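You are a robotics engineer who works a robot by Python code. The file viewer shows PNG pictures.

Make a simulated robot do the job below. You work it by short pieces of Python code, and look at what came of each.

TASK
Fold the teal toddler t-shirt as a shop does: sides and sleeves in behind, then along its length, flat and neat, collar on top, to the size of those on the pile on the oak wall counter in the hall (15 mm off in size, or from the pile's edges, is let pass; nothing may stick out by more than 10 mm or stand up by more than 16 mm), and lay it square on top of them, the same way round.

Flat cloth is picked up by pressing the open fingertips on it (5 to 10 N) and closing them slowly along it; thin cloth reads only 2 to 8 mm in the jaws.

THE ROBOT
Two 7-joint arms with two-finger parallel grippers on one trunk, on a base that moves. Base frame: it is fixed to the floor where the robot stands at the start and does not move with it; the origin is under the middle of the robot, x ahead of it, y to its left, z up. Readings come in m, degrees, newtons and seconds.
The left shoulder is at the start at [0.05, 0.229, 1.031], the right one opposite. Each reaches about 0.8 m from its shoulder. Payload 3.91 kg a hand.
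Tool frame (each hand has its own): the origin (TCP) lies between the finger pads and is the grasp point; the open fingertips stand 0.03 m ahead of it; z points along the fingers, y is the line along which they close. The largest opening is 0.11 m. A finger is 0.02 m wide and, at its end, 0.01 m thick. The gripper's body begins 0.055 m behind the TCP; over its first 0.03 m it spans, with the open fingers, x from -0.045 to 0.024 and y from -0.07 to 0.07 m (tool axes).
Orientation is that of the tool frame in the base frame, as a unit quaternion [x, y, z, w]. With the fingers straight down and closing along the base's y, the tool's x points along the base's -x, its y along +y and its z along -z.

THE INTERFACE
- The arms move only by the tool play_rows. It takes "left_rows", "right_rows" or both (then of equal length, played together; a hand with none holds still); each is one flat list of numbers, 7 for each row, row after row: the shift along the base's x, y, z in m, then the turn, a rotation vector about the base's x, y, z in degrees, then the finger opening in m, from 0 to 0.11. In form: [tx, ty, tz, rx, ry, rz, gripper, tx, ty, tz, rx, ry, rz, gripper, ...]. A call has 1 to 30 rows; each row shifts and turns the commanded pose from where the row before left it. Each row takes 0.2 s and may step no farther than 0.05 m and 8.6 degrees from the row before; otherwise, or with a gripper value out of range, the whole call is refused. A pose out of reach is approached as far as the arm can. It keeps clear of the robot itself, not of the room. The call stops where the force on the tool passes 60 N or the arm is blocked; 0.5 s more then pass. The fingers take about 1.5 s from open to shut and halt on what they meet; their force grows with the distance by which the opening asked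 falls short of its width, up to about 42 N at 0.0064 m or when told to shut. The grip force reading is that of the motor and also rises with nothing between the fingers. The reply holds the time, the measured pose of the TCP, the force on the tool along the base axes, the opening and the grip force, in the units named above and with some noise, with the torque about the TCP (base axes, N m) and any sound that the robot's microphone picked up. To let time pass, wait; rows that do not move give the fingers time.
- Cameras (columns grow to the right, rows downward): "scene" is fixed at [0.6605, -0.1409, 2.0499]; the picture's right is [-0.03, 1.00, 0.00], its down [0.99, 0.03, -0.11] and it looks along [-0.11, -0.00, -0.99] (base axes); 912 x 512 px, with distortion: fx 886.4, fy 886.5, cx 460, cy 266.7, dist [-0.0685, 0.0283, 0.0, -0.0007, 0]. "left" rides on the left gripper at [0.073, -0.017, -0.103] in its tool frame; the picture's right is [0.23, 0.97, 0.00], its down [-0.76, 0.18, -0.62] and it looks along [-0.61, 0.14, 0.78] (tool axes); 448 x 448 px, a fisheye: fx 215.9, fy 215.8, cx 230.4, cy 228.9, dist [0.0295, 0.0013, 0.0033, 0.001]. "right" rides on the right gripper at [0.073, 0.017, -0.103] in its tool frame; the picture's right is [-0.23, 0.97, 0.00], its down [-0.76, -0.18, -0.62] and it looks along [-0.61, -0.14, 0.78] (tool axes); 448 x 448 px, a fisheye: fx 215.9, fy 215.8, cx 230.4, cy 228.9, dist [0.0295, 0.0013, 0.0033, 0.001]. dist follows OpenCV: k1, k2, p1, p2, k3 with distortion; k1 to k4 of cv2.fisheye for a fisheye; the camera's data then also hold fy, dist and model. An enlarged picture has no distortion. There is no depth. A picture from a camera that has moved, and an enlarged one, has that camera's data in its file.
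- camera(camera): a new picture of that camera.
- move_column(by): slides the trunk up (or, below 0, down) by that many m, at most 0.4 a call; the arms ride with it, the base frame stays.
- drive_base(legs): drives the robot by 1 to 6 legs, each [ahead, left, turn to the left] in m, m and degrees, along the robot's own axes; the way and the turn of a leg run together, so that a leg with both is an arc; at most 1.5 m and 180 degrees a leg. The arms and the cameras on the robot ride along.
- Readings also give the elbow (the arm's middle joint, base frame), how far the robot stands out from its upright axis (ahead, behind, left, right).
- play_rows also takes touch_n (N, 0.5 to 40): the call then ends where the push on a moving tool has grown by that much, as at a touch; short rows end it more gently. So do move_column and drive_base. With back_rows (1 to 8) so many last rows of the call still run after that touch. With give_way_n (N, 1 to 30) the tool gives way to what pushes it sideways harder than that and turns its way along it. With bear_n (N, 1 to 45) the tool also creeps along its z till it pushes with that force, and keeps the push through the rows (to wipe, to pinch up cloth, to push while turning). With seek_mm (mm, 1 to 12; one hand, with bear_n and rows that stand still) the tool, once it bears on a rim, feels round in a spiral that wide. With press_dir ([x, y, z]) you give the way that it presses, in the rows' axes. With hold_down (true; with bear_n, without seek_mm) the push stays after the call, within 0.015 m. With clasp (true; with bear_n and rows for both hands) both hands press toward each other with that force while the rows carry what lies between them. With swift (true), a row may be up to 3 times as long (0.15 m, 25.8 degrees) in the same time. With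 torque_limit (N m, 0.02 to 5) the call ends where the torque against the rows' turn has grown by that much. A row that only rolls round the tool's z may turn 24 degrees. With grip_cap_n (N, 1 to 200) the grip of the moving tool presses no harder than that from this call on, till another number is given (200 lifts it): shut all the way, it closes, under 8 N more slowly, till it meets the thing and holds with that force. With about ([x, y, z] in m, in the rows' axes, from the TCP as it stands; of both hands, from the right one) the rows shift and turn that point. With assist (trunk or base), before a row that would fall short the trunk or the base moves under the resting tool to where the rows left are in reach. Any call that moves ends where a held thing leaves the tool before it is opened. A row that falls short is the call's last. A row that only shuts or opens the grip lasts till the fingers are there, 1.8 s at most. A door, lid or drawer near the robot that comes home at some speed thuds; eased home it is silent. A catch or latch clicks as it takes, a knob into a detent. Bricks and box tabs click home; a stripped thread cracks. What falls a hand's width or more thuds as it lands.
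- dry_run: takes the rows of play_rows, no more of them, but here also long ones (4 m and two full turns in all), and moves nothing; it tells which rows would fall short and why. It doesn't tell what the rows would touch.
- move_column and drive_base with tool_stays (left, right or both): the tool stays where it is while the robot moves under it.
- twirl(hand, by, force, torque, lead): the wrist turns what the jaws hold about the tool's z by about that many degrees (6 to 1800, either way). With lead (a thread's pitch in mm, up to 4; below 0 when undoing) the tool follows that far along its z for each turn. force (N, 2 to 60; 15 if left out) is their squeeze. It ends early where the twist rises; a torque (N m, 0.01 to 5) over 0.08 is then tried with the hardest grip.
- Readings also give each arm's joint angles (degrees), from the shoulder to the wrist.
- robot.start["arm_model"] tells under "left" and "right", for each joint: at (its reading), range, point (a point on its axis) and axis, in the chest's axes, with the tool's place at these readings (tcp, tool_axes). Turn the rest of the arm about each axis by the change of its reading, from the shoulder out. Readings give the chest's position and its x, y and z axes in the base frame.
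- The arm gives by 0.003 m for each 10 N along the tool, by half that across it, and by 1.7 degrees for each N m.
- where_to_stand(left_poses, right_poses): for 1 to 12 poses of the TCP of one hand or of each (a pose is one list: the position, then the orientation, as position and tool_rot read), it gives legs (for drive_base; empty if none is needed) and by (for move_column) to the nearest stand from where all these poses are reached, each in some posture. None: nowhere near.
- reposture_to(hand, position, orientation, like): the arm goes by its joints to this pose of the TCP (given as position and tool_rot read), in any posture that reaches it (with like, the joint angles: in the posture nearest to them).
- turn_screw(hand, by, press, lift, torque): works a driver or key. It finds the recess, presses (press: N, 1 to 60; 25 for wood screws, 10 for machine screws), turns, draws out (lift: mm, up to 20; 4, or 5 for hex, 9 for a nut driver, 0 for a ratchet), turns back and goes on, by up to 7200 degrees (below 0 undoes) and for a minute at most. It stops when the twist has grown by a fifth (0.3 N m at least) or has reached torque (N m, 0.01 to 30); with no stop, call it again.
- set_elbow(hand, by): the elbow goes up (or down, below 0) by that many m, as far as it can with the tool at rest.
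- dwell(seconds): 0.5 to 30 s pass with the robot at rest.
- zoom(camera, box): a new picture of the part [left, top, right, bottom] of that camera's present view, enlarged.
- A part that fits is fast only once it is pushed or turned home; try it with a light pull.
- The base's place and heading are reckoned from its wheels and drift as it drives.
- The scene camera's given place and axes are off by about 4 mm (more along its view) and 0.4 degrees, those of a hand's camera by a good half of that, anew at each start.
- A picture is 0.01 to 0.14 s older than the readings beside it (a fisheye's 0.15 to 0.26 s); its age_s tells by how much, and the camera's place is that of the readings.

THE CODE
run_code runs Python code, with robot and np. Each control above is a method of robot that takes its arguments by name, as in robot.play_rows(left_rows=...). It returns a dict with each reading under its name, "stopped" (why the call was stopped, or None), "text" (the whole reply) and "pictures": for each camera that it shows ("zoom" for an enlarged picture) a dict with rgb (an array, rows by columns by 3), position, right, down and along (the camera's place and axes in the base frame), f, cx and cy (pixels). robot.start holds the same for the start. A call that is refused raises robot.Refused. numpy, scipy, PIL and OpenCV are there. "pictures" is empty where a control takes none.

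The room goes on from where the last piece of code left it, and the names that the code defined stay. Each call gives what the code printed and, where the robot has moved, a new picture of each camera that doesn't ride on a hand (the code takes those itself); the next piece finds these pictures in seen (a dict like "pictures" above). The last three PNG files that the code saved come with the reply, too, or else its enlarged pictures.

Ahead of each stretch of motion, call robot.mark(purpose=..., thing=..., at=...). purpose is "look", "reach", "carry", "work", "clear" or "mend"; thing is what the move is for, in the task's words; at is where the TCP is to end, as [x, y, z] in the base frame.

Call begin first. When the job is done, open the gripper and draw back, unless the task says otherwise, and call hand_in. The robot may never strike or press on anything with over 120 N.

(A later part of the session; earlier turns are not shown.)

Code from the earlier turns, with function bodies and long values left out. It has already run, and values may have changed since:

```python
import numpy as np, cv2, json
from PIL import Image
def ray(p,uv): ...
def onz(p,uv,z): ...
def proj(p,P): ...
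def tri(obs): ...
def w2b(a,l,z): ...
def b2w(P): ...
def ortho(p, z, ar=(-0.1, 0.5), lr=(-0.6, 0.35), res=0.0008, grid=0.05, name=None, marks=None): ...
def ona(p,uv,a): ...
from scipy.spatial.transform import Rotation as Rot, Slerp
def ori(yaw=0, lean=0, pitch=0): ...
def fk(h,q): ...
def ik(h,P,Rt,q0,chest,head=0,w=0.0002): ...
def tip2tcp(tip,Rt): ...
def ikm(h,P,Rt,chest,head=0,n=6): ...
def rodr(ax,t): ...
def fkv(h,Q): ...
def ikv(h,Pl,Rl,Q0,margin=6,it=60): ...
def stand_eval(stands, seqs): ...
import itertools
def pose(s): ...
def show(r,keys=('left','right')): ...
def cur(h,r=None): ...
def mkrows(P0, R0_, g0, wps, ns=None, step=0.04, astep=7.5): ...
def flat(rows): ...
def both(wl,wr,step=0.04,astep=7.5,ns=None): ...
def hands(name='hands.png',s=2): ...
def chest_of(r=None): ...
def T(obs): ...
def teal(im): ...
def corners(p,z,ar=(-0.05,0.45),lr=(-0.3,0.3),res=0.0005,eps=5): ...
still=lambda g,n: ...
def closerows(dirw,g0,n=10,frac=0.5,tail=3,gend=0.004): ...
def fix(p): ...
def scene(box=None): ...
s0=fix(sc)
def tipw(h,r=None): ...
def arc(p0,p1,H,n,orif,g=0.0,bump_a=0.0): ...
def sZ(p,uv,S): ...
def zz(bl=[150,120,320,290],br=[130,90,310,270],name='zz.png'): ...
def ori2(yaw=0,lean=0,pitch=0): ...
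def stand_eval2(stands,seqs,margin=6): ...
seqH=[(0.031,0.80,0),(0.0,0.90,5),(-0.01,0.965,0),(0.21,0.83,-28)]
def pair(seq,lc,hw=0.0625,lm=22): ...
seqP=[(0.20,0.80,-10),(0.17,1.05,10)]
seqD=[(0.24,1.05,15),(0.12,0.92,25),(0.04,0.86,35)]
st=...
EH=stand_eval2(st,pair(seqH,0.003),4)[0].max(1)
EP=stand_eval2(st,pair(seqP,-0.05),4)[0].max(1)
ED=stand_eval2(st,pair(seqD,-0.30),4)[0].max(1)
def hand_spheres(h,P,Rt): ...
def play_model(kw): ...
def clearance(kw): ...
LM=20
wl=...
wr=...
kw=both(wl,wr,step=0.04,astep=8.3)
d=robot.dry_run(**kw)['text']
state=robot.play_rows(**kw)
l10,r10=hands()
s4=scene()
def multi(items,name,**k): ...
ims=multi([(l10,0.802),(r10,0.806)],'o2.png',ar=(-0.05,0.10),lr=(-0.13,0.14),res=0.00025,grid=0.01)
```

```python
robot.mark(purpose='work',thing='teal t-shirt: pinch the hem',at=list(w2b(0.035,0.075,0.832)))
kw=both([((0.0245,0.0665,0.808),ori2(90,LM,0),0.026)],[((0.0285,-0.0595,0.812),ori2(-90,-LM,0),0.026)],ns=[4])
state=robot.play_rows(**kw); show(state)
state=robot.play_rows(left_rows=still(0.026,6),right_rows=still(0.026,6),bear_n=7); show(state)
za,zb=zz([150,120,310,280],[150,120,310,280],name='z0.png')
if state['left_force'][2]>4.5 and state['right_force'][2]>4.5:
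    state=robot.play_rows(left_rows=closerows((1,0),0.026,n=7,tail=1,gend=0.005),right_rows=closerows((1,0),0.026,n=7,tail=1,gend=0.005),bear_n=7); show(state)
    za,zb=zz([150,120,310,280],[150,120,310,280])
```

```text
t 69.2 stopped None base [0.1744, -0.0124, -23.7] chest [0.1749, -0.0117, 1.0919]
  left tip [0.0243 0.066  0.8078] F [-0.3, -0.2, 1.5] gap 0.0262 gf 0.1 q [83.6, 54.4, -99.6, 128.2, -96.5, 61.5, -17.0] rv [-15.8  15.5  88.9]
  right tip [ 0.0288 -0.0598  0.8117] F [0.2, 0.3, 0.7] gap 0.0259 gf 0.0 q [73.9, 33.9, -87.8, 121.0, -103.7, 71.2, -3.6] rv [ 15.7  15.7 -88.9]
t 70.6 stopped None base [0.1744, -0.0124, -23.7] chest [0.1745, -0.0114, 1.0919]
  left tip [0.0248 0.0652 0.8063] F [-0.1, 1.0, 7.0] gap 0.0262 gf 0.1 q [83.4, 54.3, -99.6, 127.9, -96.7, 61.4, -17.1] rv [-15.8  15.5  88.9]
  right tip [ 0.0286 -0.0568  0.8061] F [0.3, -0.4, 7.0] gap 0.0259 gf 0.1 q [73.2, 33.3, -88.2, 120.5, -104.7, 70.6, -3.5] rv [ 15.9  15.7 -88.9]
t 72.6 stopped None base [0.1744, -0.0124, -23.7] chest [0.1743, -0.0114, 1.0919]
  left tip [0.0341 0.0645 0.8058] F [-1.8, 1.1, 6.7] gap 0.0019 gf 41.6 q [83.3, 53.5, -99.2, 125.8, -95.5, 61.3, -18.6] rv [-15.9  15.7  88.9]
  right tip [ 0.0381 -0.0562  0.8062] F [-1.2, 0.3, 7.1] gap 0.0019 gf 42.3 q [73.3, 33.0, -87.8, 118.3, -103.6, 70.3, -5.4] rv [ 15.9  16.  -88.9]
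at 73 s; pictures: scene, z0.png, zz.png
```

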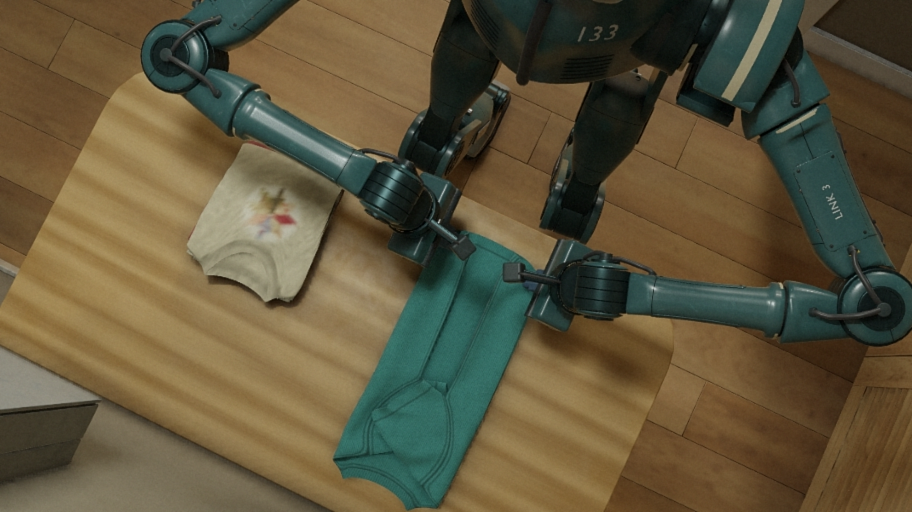

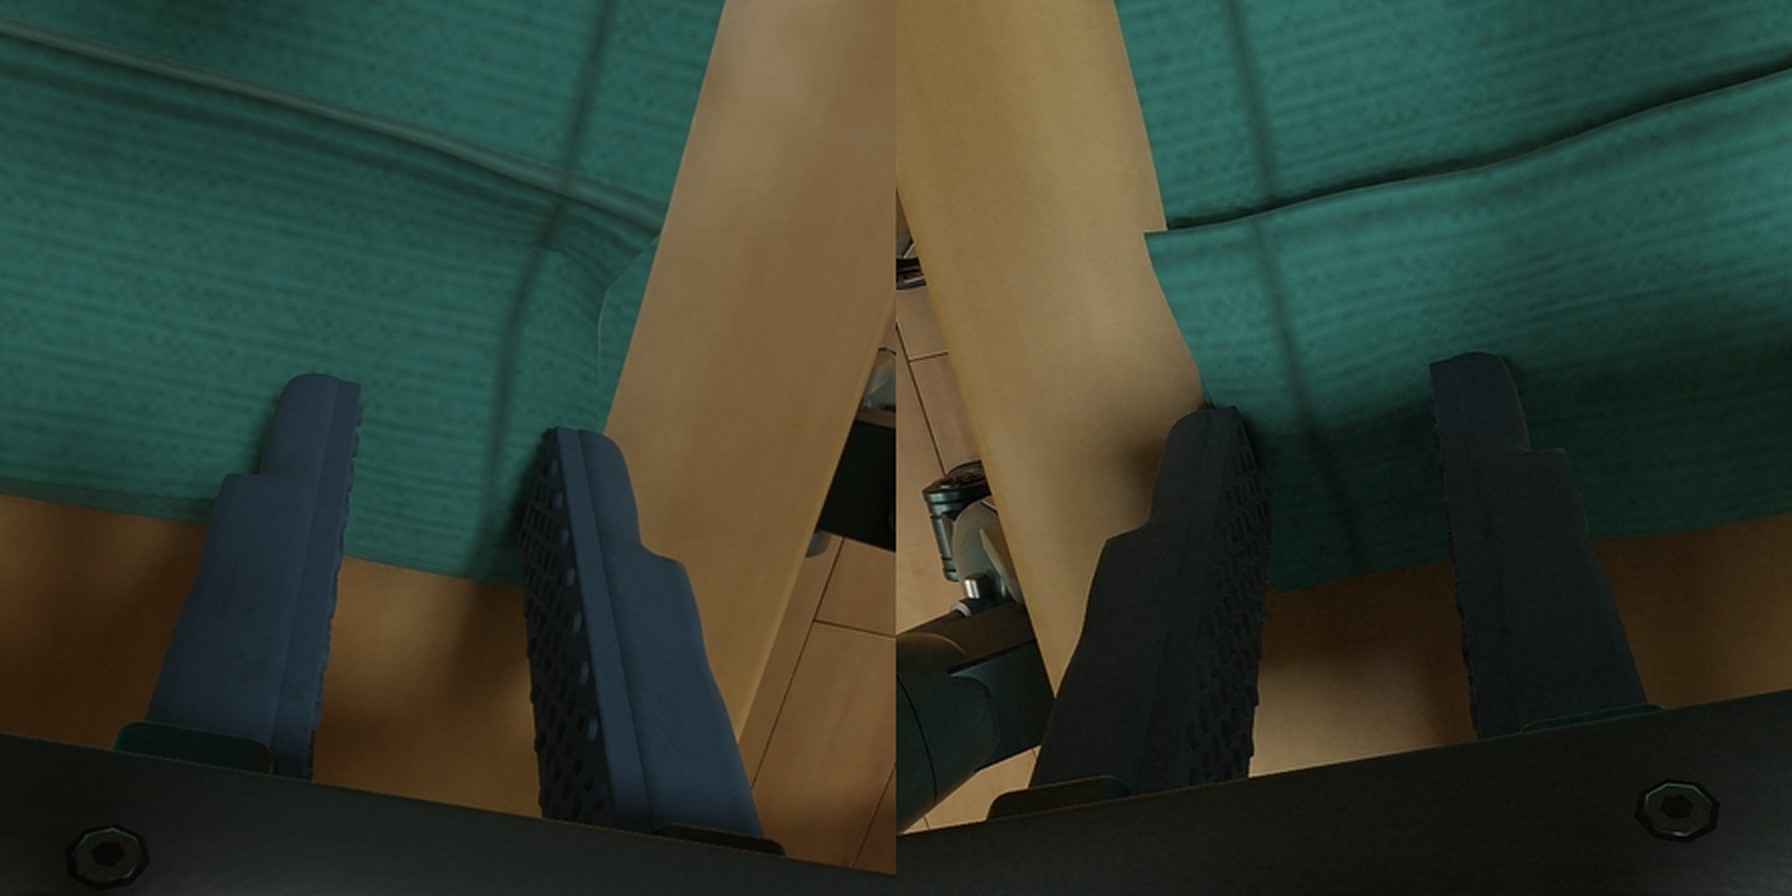

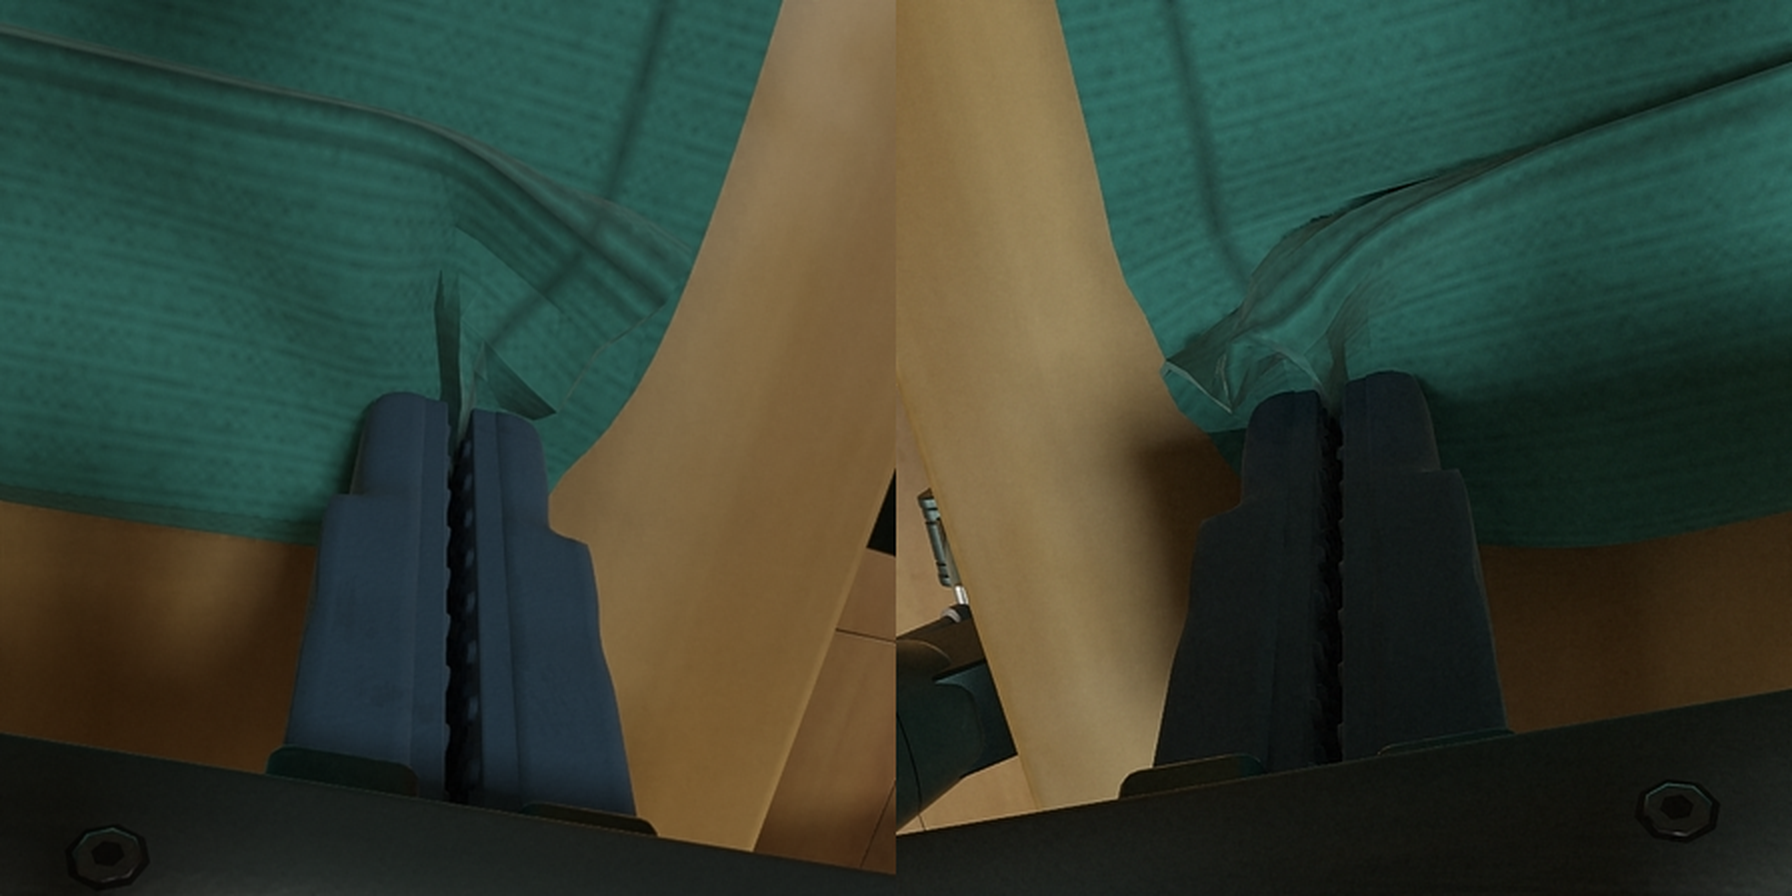

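```python
PL0=tipw('left'); PR0=tipw('right')
def pairw(seq,g=0.0,dl=(0,0)):
    wl=[(PL0+[da,dl[0],dz],ori2(90,LM,p),g) for da,dz,p in seq]
    wr=[(PR0+[da,dl[1],dz],ori2(-90,-LM,p),g) for da,dz,p in seq]
    return wl,wr
robot.mark(purpose='work',thing='teal t-shirt: fold along its length',at=list(w2b(0.2,0.07,0.85)))
kw=both(*pairw([(-0.002,0.012,1),(-0.008,0.045,4)]),ns=[2,3])
state=robot.play_rows(**kw); show(state)
l11,r11=hands()
Image.fromarray(scene([400,190,580,330])['rgb']).save('s1.png')
```

```text
t 74.2 stopped None base [0.1744, -0.0124, -23.7] chest [0.175, -0.0115, 1.0918]
  left tip [0.0269 0.0652 0.8479] F [-0.3, -0.1, -0.2] gap 0.0019 gf 42.4 q [87.6, 55.9, -95.7, 132.1, -95.0, 64.8, -14.1] rv [-18.6  12.8  88.7]
  right tip [ 0.031  -0.0566  0.8482] F [0.4, 0.4, -0.2] gap 0.0019 gf 42.3 q [77.6, 33.4, -85.1, 124.5, -103.7, 74.3, 0.1] rv [ 18.8  12.5 -88.4]
at 74 s; pictures: scene, hands.png, s1.png
```

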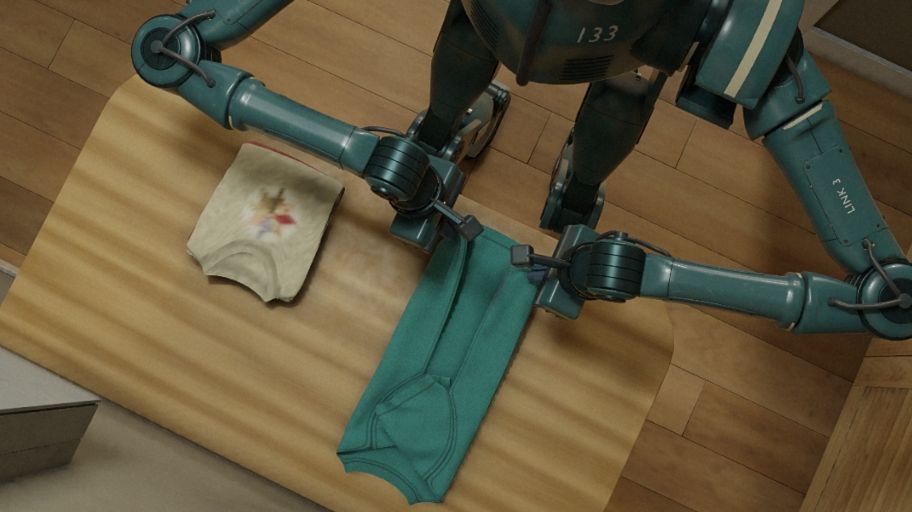

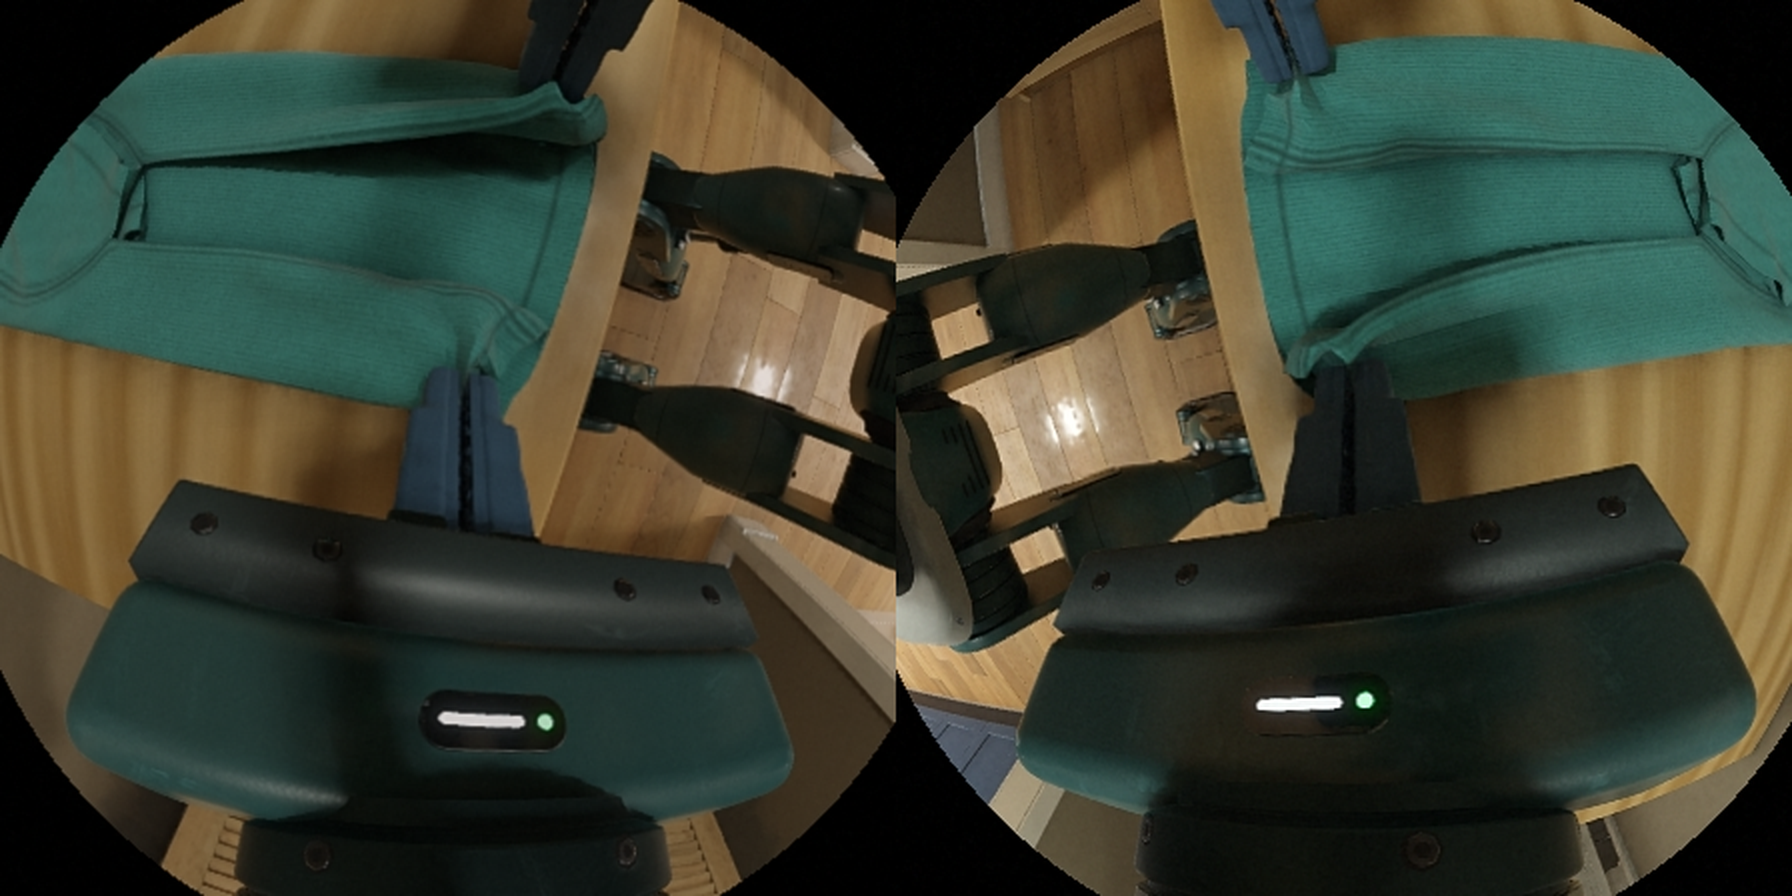

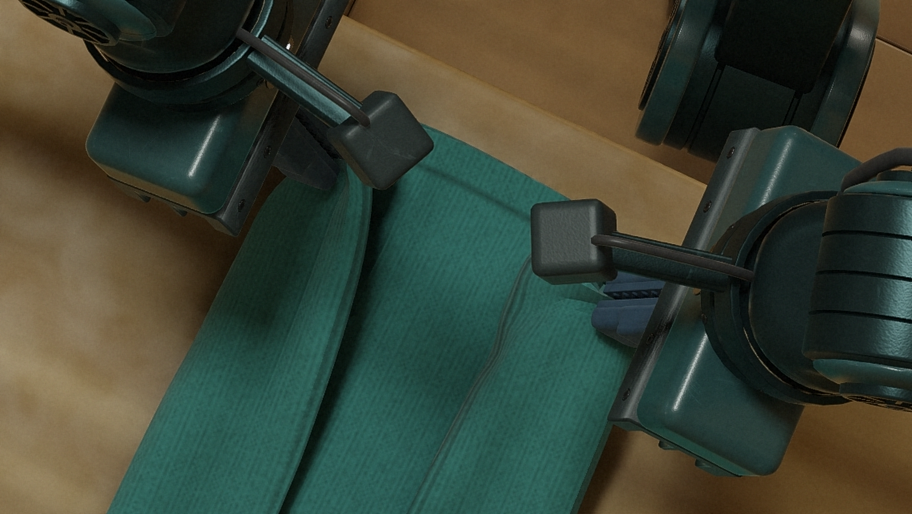

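```python
for da in(-0.04,-0.03,-0.02):
    kw=both(*pairw([(da*0.6,0.09,2),(da,0.135,-3),(da,0.175,-6)],dl=(0.004,-0.004)),ns=[3,3,4])
    d=robot.dry_run(**kw)['text']; print(da,d,clearance(kw))
    if 'every row' in d: break
if 'every row' in d:
    state=robot.play_rows(**kw); show(state)
    l11,r11=hands()
    s5=scene()
    _=ortho(s5,0.803,ar=(-0.1,0.45),lr=(-0.3,0.3),res=0.0006,grid=0.05,name='o1.png')
```

```text
-0.04 every row is in reach hands 0.022 (row 1), wall 0.346
t 76.6 stopped None base [0.1744, -0.0124, -23.7] chest [0.175, -0.0113, 1.0909]
  left tip [-0.0058  0.0678  0.9811] F [-0.3, 0.1, -0.1] gap 0.0019 gf 41.7 q [103.2, 55.1, -83.6, 128.8, -62.8, 80.6, -14.0] rv [-11.1  20.2  89.7]
  right tip [-0.0025 -0.0598  0.9809] F [0.2, 0.2, -0.2] gap 0.0019 gf 42.6 q [90.0, 31.2, -70.4, 121.6, -74.6, 86.5, 3.7] rv [ 11.   20.2 -90.1]
at 77 s; pictures: scene, hands.png, o1.png
```

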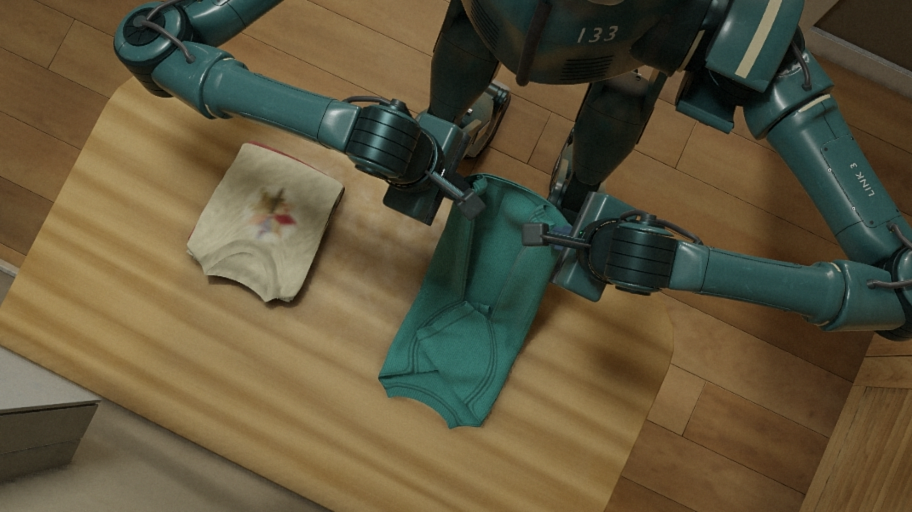

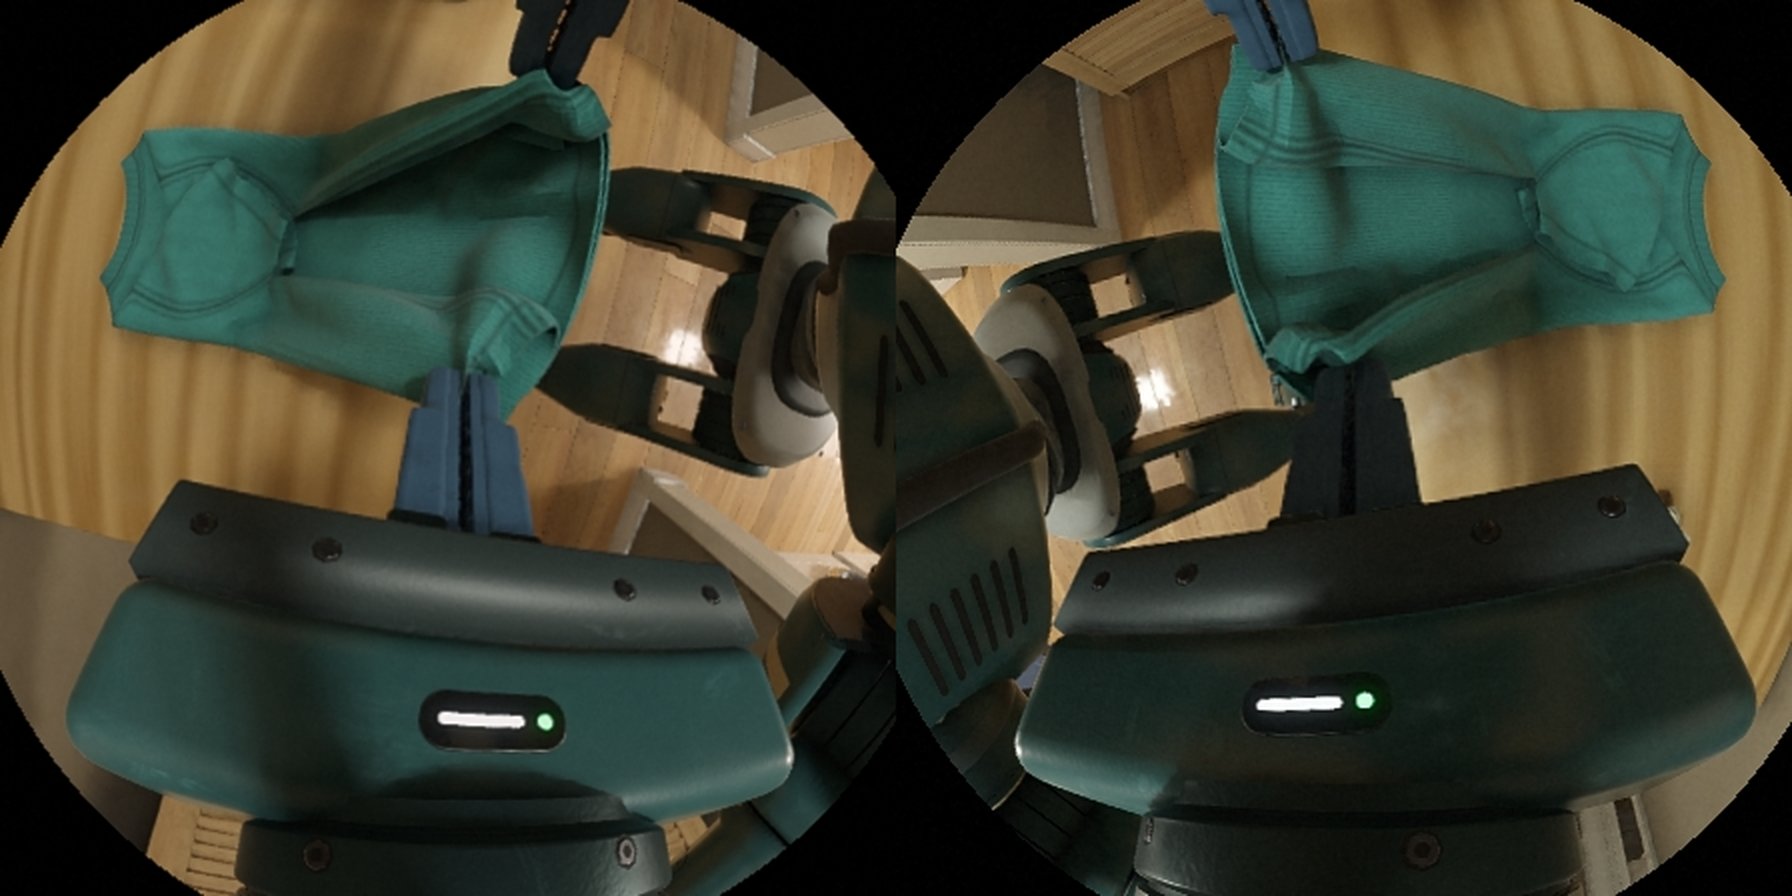

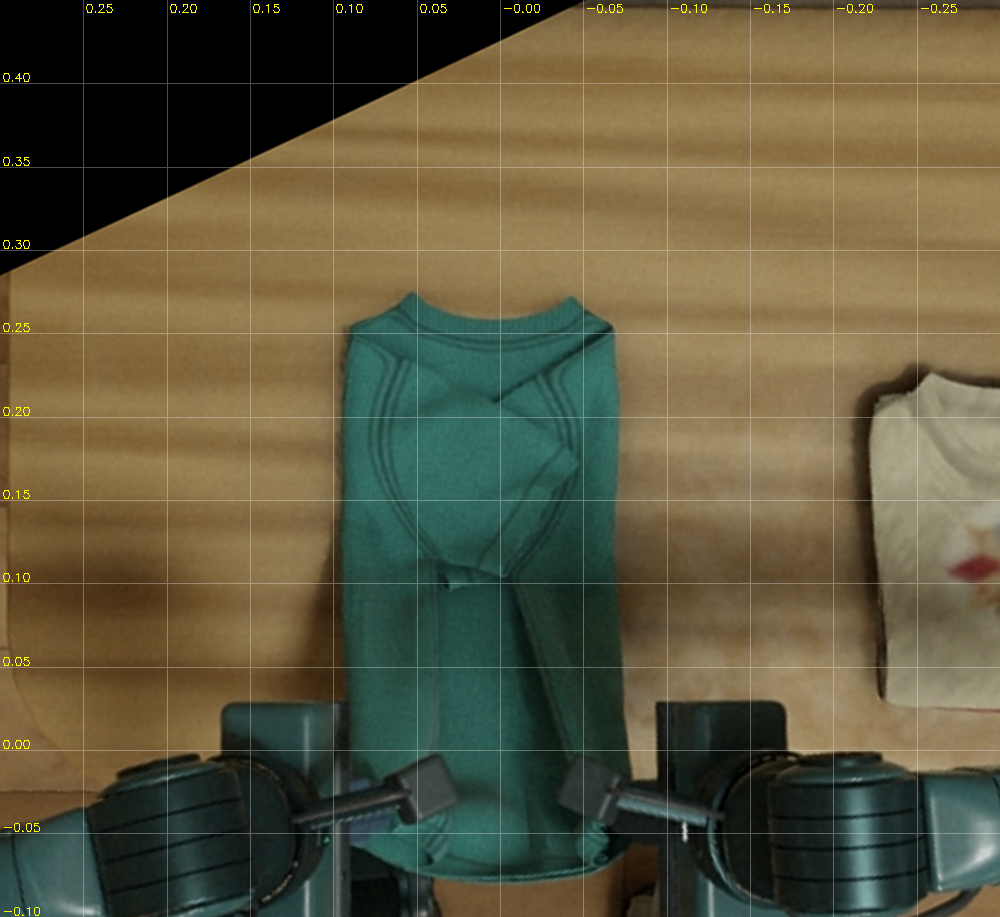

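```python
seqA=[(-0.073,0.172,-12),(-0.05,0.168,-10),(0.015,0.166,-10),(0.06,0.148,-13)]
seqB=[(0.10,0.115,-18),(0.135,0.07,-24),(0.158,0.028,-28)]
kwall=both(*pairw(seqA+seqB,dl=(0.007,-0.001)),ns=[3,2,3,2,2,2,3])
d=robot.dry_run(**kwall)['text']; print(d,clearance(kwall))
if 'every row' in d:
    kw=both(*pairw(seqA,dl=(0.007,-0.001)),ns=[4,2,4,3])
    state=robot.play_rows(**kw); show(state)
    l11,r11=hands()
    s5=scene()
    _=ortho(s5,0.803,ar=(-0.1,0.45),lr=(-0.3,0.3),res=0.0006,grid=0.05,name='o1.png')
```

```text
every row is in reach hands 0.025 (row 1), wall 0.100
t 80.0 stopped None base [0.1744, -0.0124, -23.7] chest [0.1746, -0.0114, 1.0918]
  left tip [0.0939 0.071  0.9536] F [-0.8, 0.3, -0.1] gap 0.0019 gf 42.2 q [96.8, 45.4, -87.3, 102.7, -62.6, 85.7, -29.6] rv [-5.6 25.7 90.9]
  right tip [ 0.0992 -0.0574  0.9538] F [0.3, 0.8, 0.2] gap 0.0019 gf 41.8 q [86.0, 25.9, -73.4, 95.3, -73.4, 90.3, -16.8] rv [  5.7  25.9 -90.7]
at 80 s; pictures: scene, hands.png, o1.png
```

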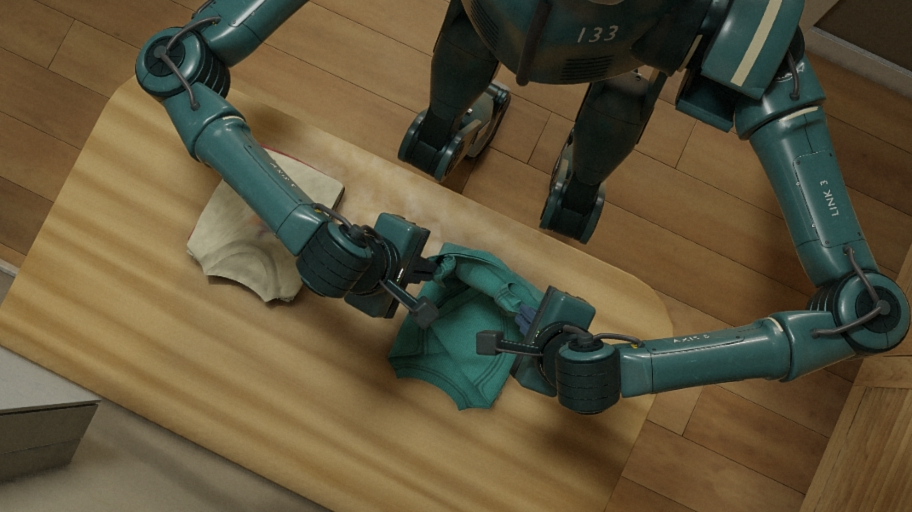

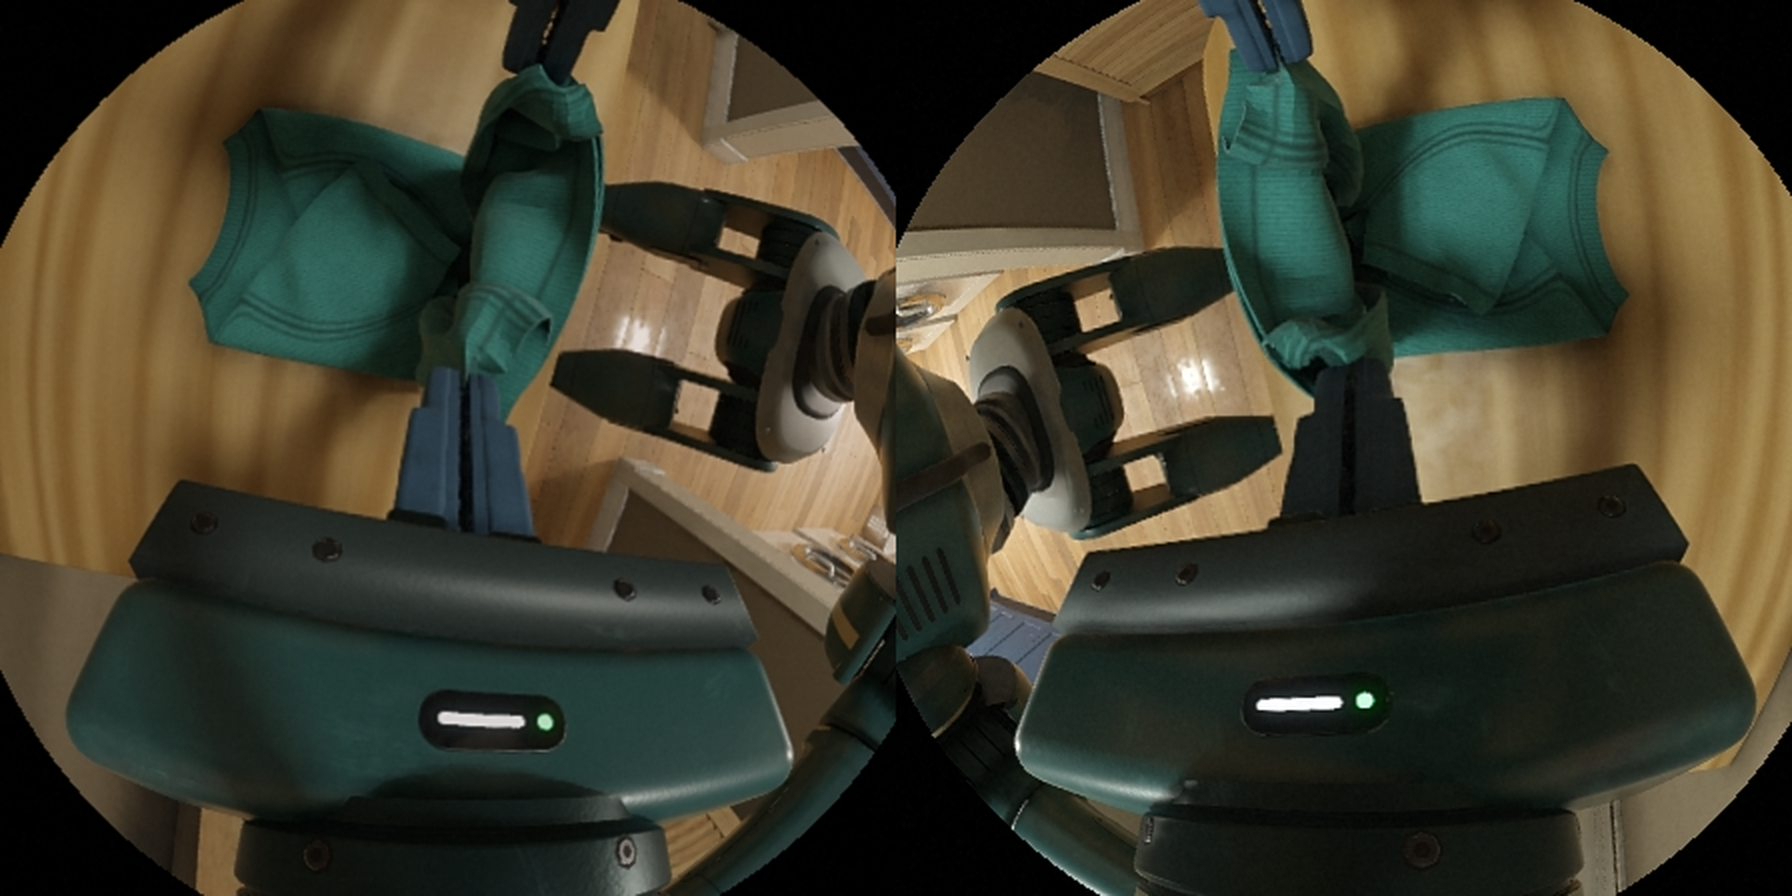

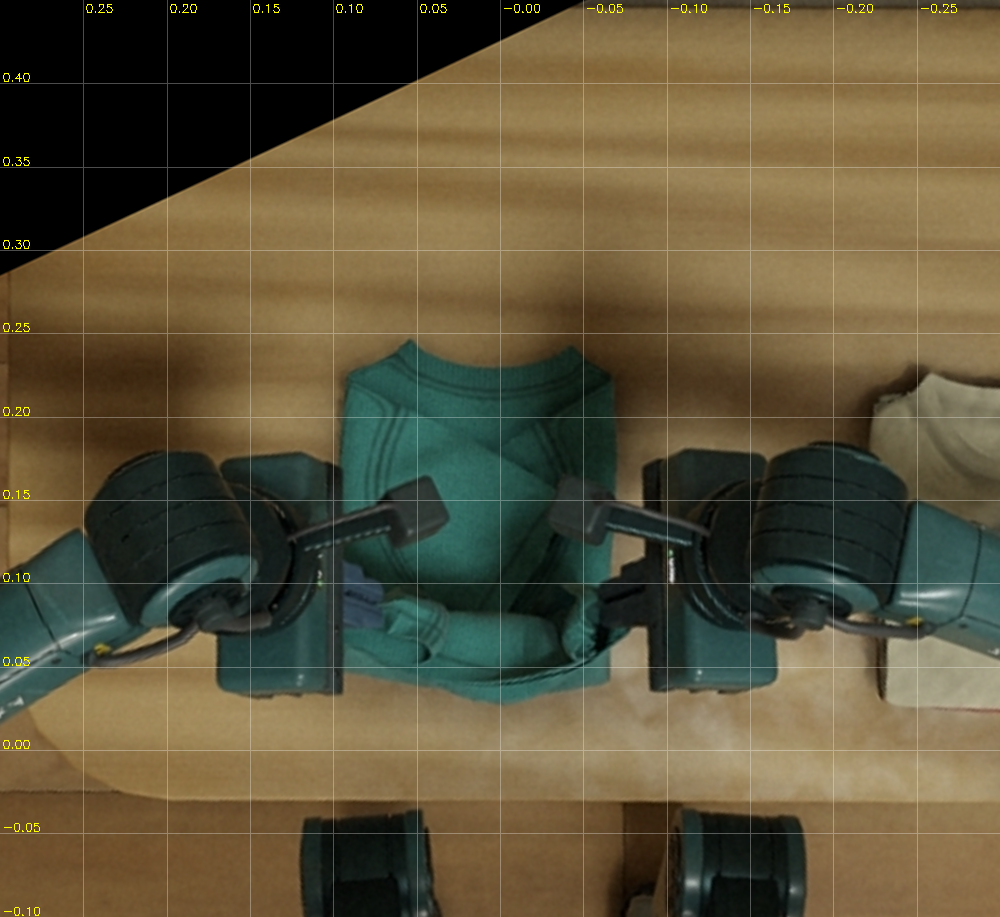

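```python
for pe in(-42,-36,-30):
    seqB=[(0.10,0.118,-13+(pe+13)*0.33),(0.138,0.078,-13+(pe+13)*0.7),(0.160,0.044,pe)]
    kw=both(*pairw(seqB,dl=(0.012,0.002)),ns=[3,3,4])
    d=robot.dry_run(**kw)['text']; print(pe,d,clearance(kw))
    if 'every row' in d: break
if 'every row' in d:
    state=robot.play_rows(**kw); show(state)
    l11,r11=hands()
    s5=scene([360,220,580,430])
    _=ortho(s5,0.812,ar=(-0.02,0.30),lr=(-0.16,0.18),res=0.0004,grid=0.02,name='o1.png')
```

```text
-42 right hand would fall short: row 10 (row 10: joint 4, 6 at its end (1 is at the shoulder); short by 0.013 m and 2.0 degrees; no clear posture reaches the last pose from here; it does with the base 0.1 m ahead and 0.0 to the left; it does with the tool turned by [2.0, -23.0, -20.0] degrees about the base axes; with assist the robot looks for a place from which the rows are in reach) hands 0.027 (row 1), wall 0.057
-36 every row is in reach hands 0.027 (row 1), wall 0.073
t 82.8 stopped None base [0.1744, -0.0124, -23.7] chest [0.1747, -0.0114, 1.0918]
  left tip [0.1945 0.0764 0.8501] F [-1.2, 0.9, -0.2] gap 0.0019 gf 41.9 q [83.3, 16.4, -91.9, 39.3, -57.6, 106.1, -57.9] rv [13.1 43.7 91.9]
  right tip [ 0.1979 -0.054   0.85  ] F [0.5, 0.7, 0.4] gap 0.0019 gf 41.8 q [81.0, -5.3, -79.0, 18.2, -70.0, 108.0, -56.0] rv [-13.1  43.6 -92.2]
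at 84 s; pictures: scene, hands.png, o1.png
```

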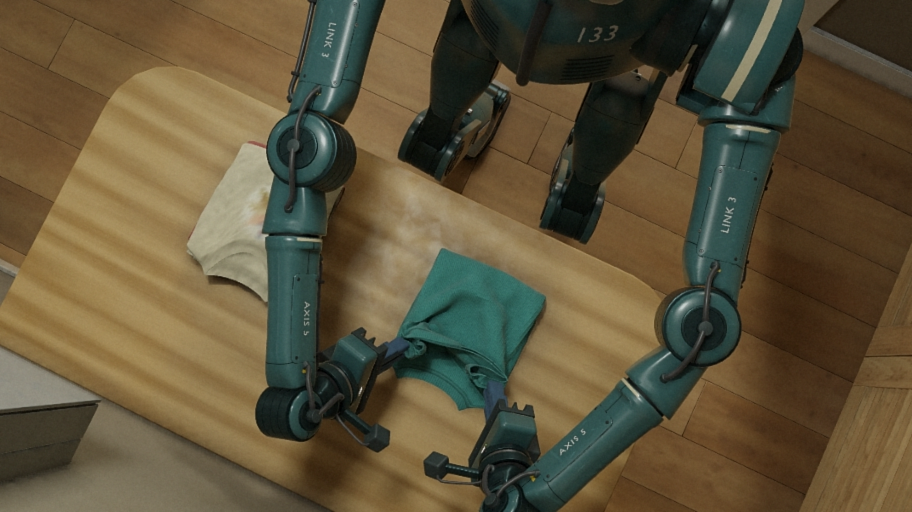

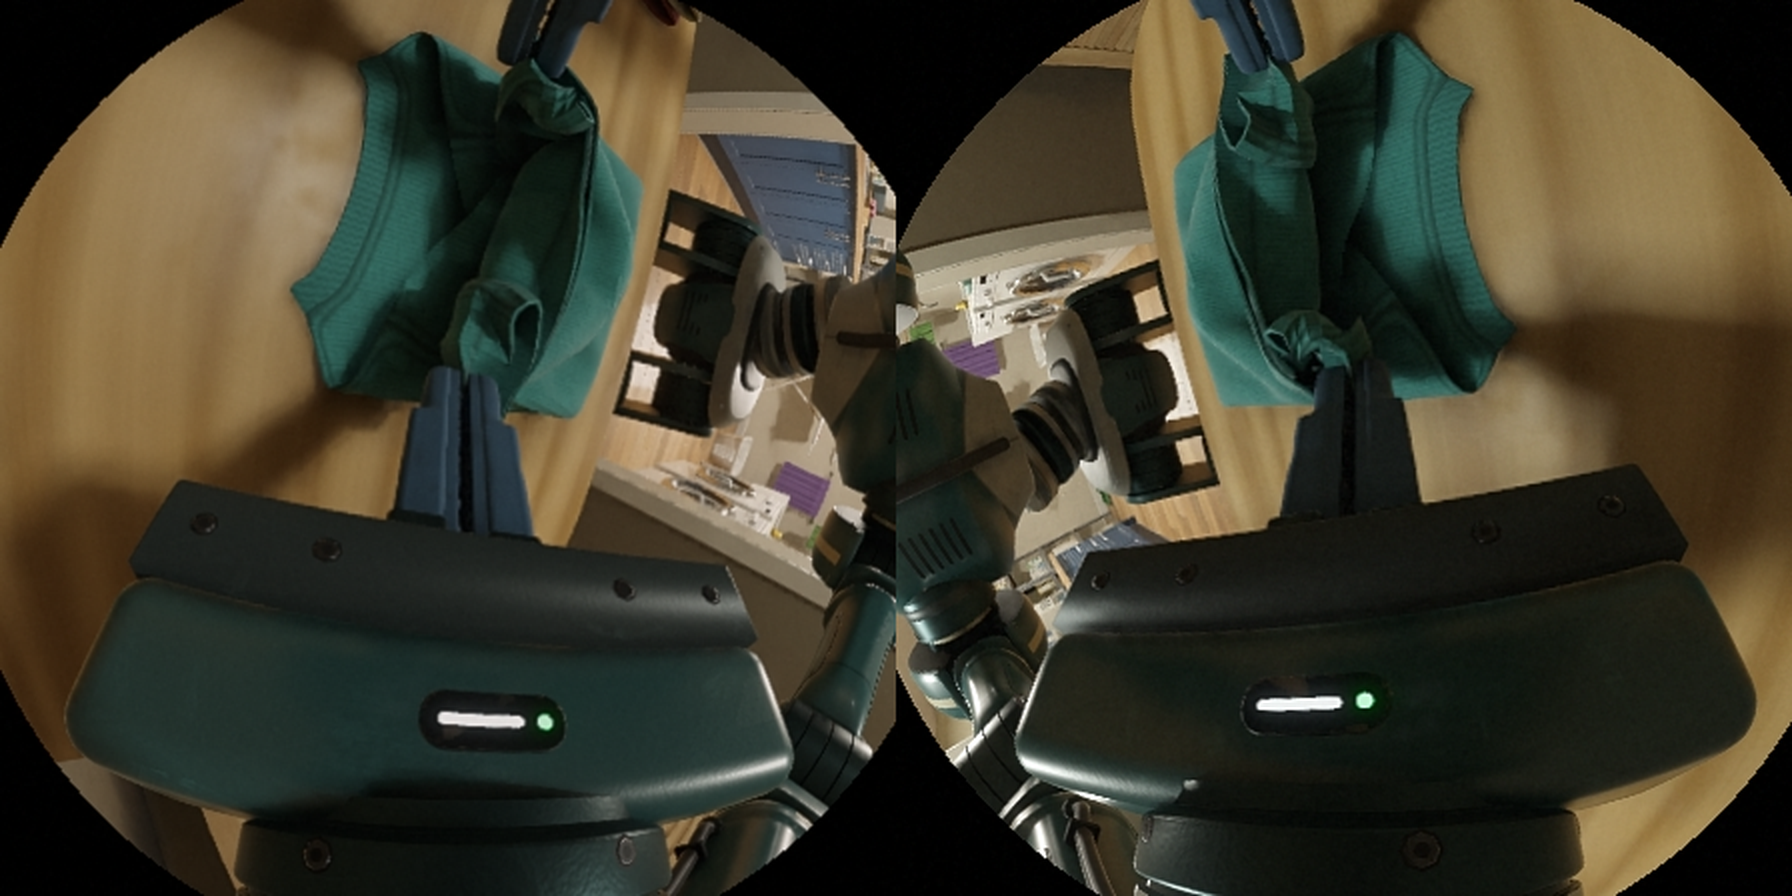

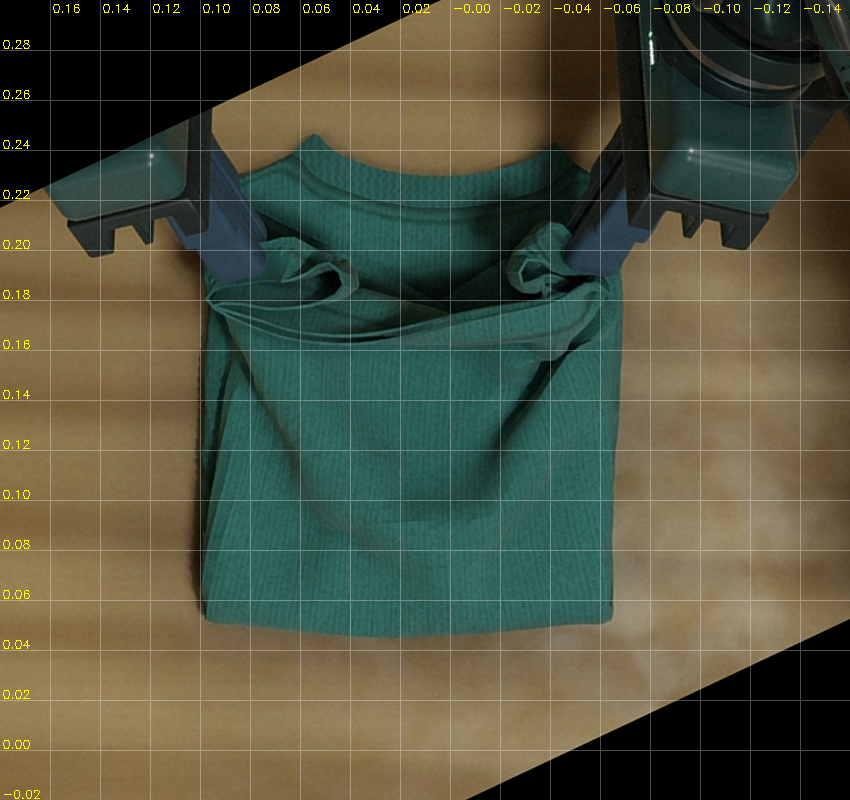

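```python
robot.mark(purpose='clear',thing='teal t-shirt',at=list(w2b(0.22,0.09,0.91)))
wl,wr=pairw([(0.167,0.044,-33)],g=0.018,dl=(0.012,0.002))
w2=pairw([(0.185,0.048,-24),(0.185,0.08,-12)],g=0.018,dl=(0.014,0.0))
kw=both(wl+w2[0],wr+w2[1],ns=[3,3,3])
d=robot.dry_run(**kw)['text']; print(d,clearance(kw))
if 'every row' in d:
    state=robot.play_rows(**kw); show(state)
    l12,r12=hands()
    s5=scene([360,220,580,430])
    _=ortho(s5,0.812,ar=(-0.02,0.30),lr=(-0.16,0.18),res=0.0004,grid=0.02,name='o1.png')
```

```text
every row is in reach hands 0.028 (row 1), wall 0.074
t 86.1 stopped None base [0.1744, -0.0124, -23.7] chest [0.1749, -0.0116, 1.0917]
  left tip [0.219  0.0784 0.8858] F [-0.6, 0.3, -0.1] gap 0.0179 gf 0.0 q [90.8, 30.5, -92.2, 67.9, -65.3, 85.5, -51.5] rv [-6.5 25.3 90.9]
  right tip [ 0.2236 -0.0571  0.8868] F [0.4, 0.1, 0.1] gap 0.0179 gf 0.1 q [84.4, 12.8, -79.2, 58.2, -77.3, 89.3, -42.7] rv [  6.1  25.  -90.7]
at 86 s; pictures: scene, hands.png, o1.png
```

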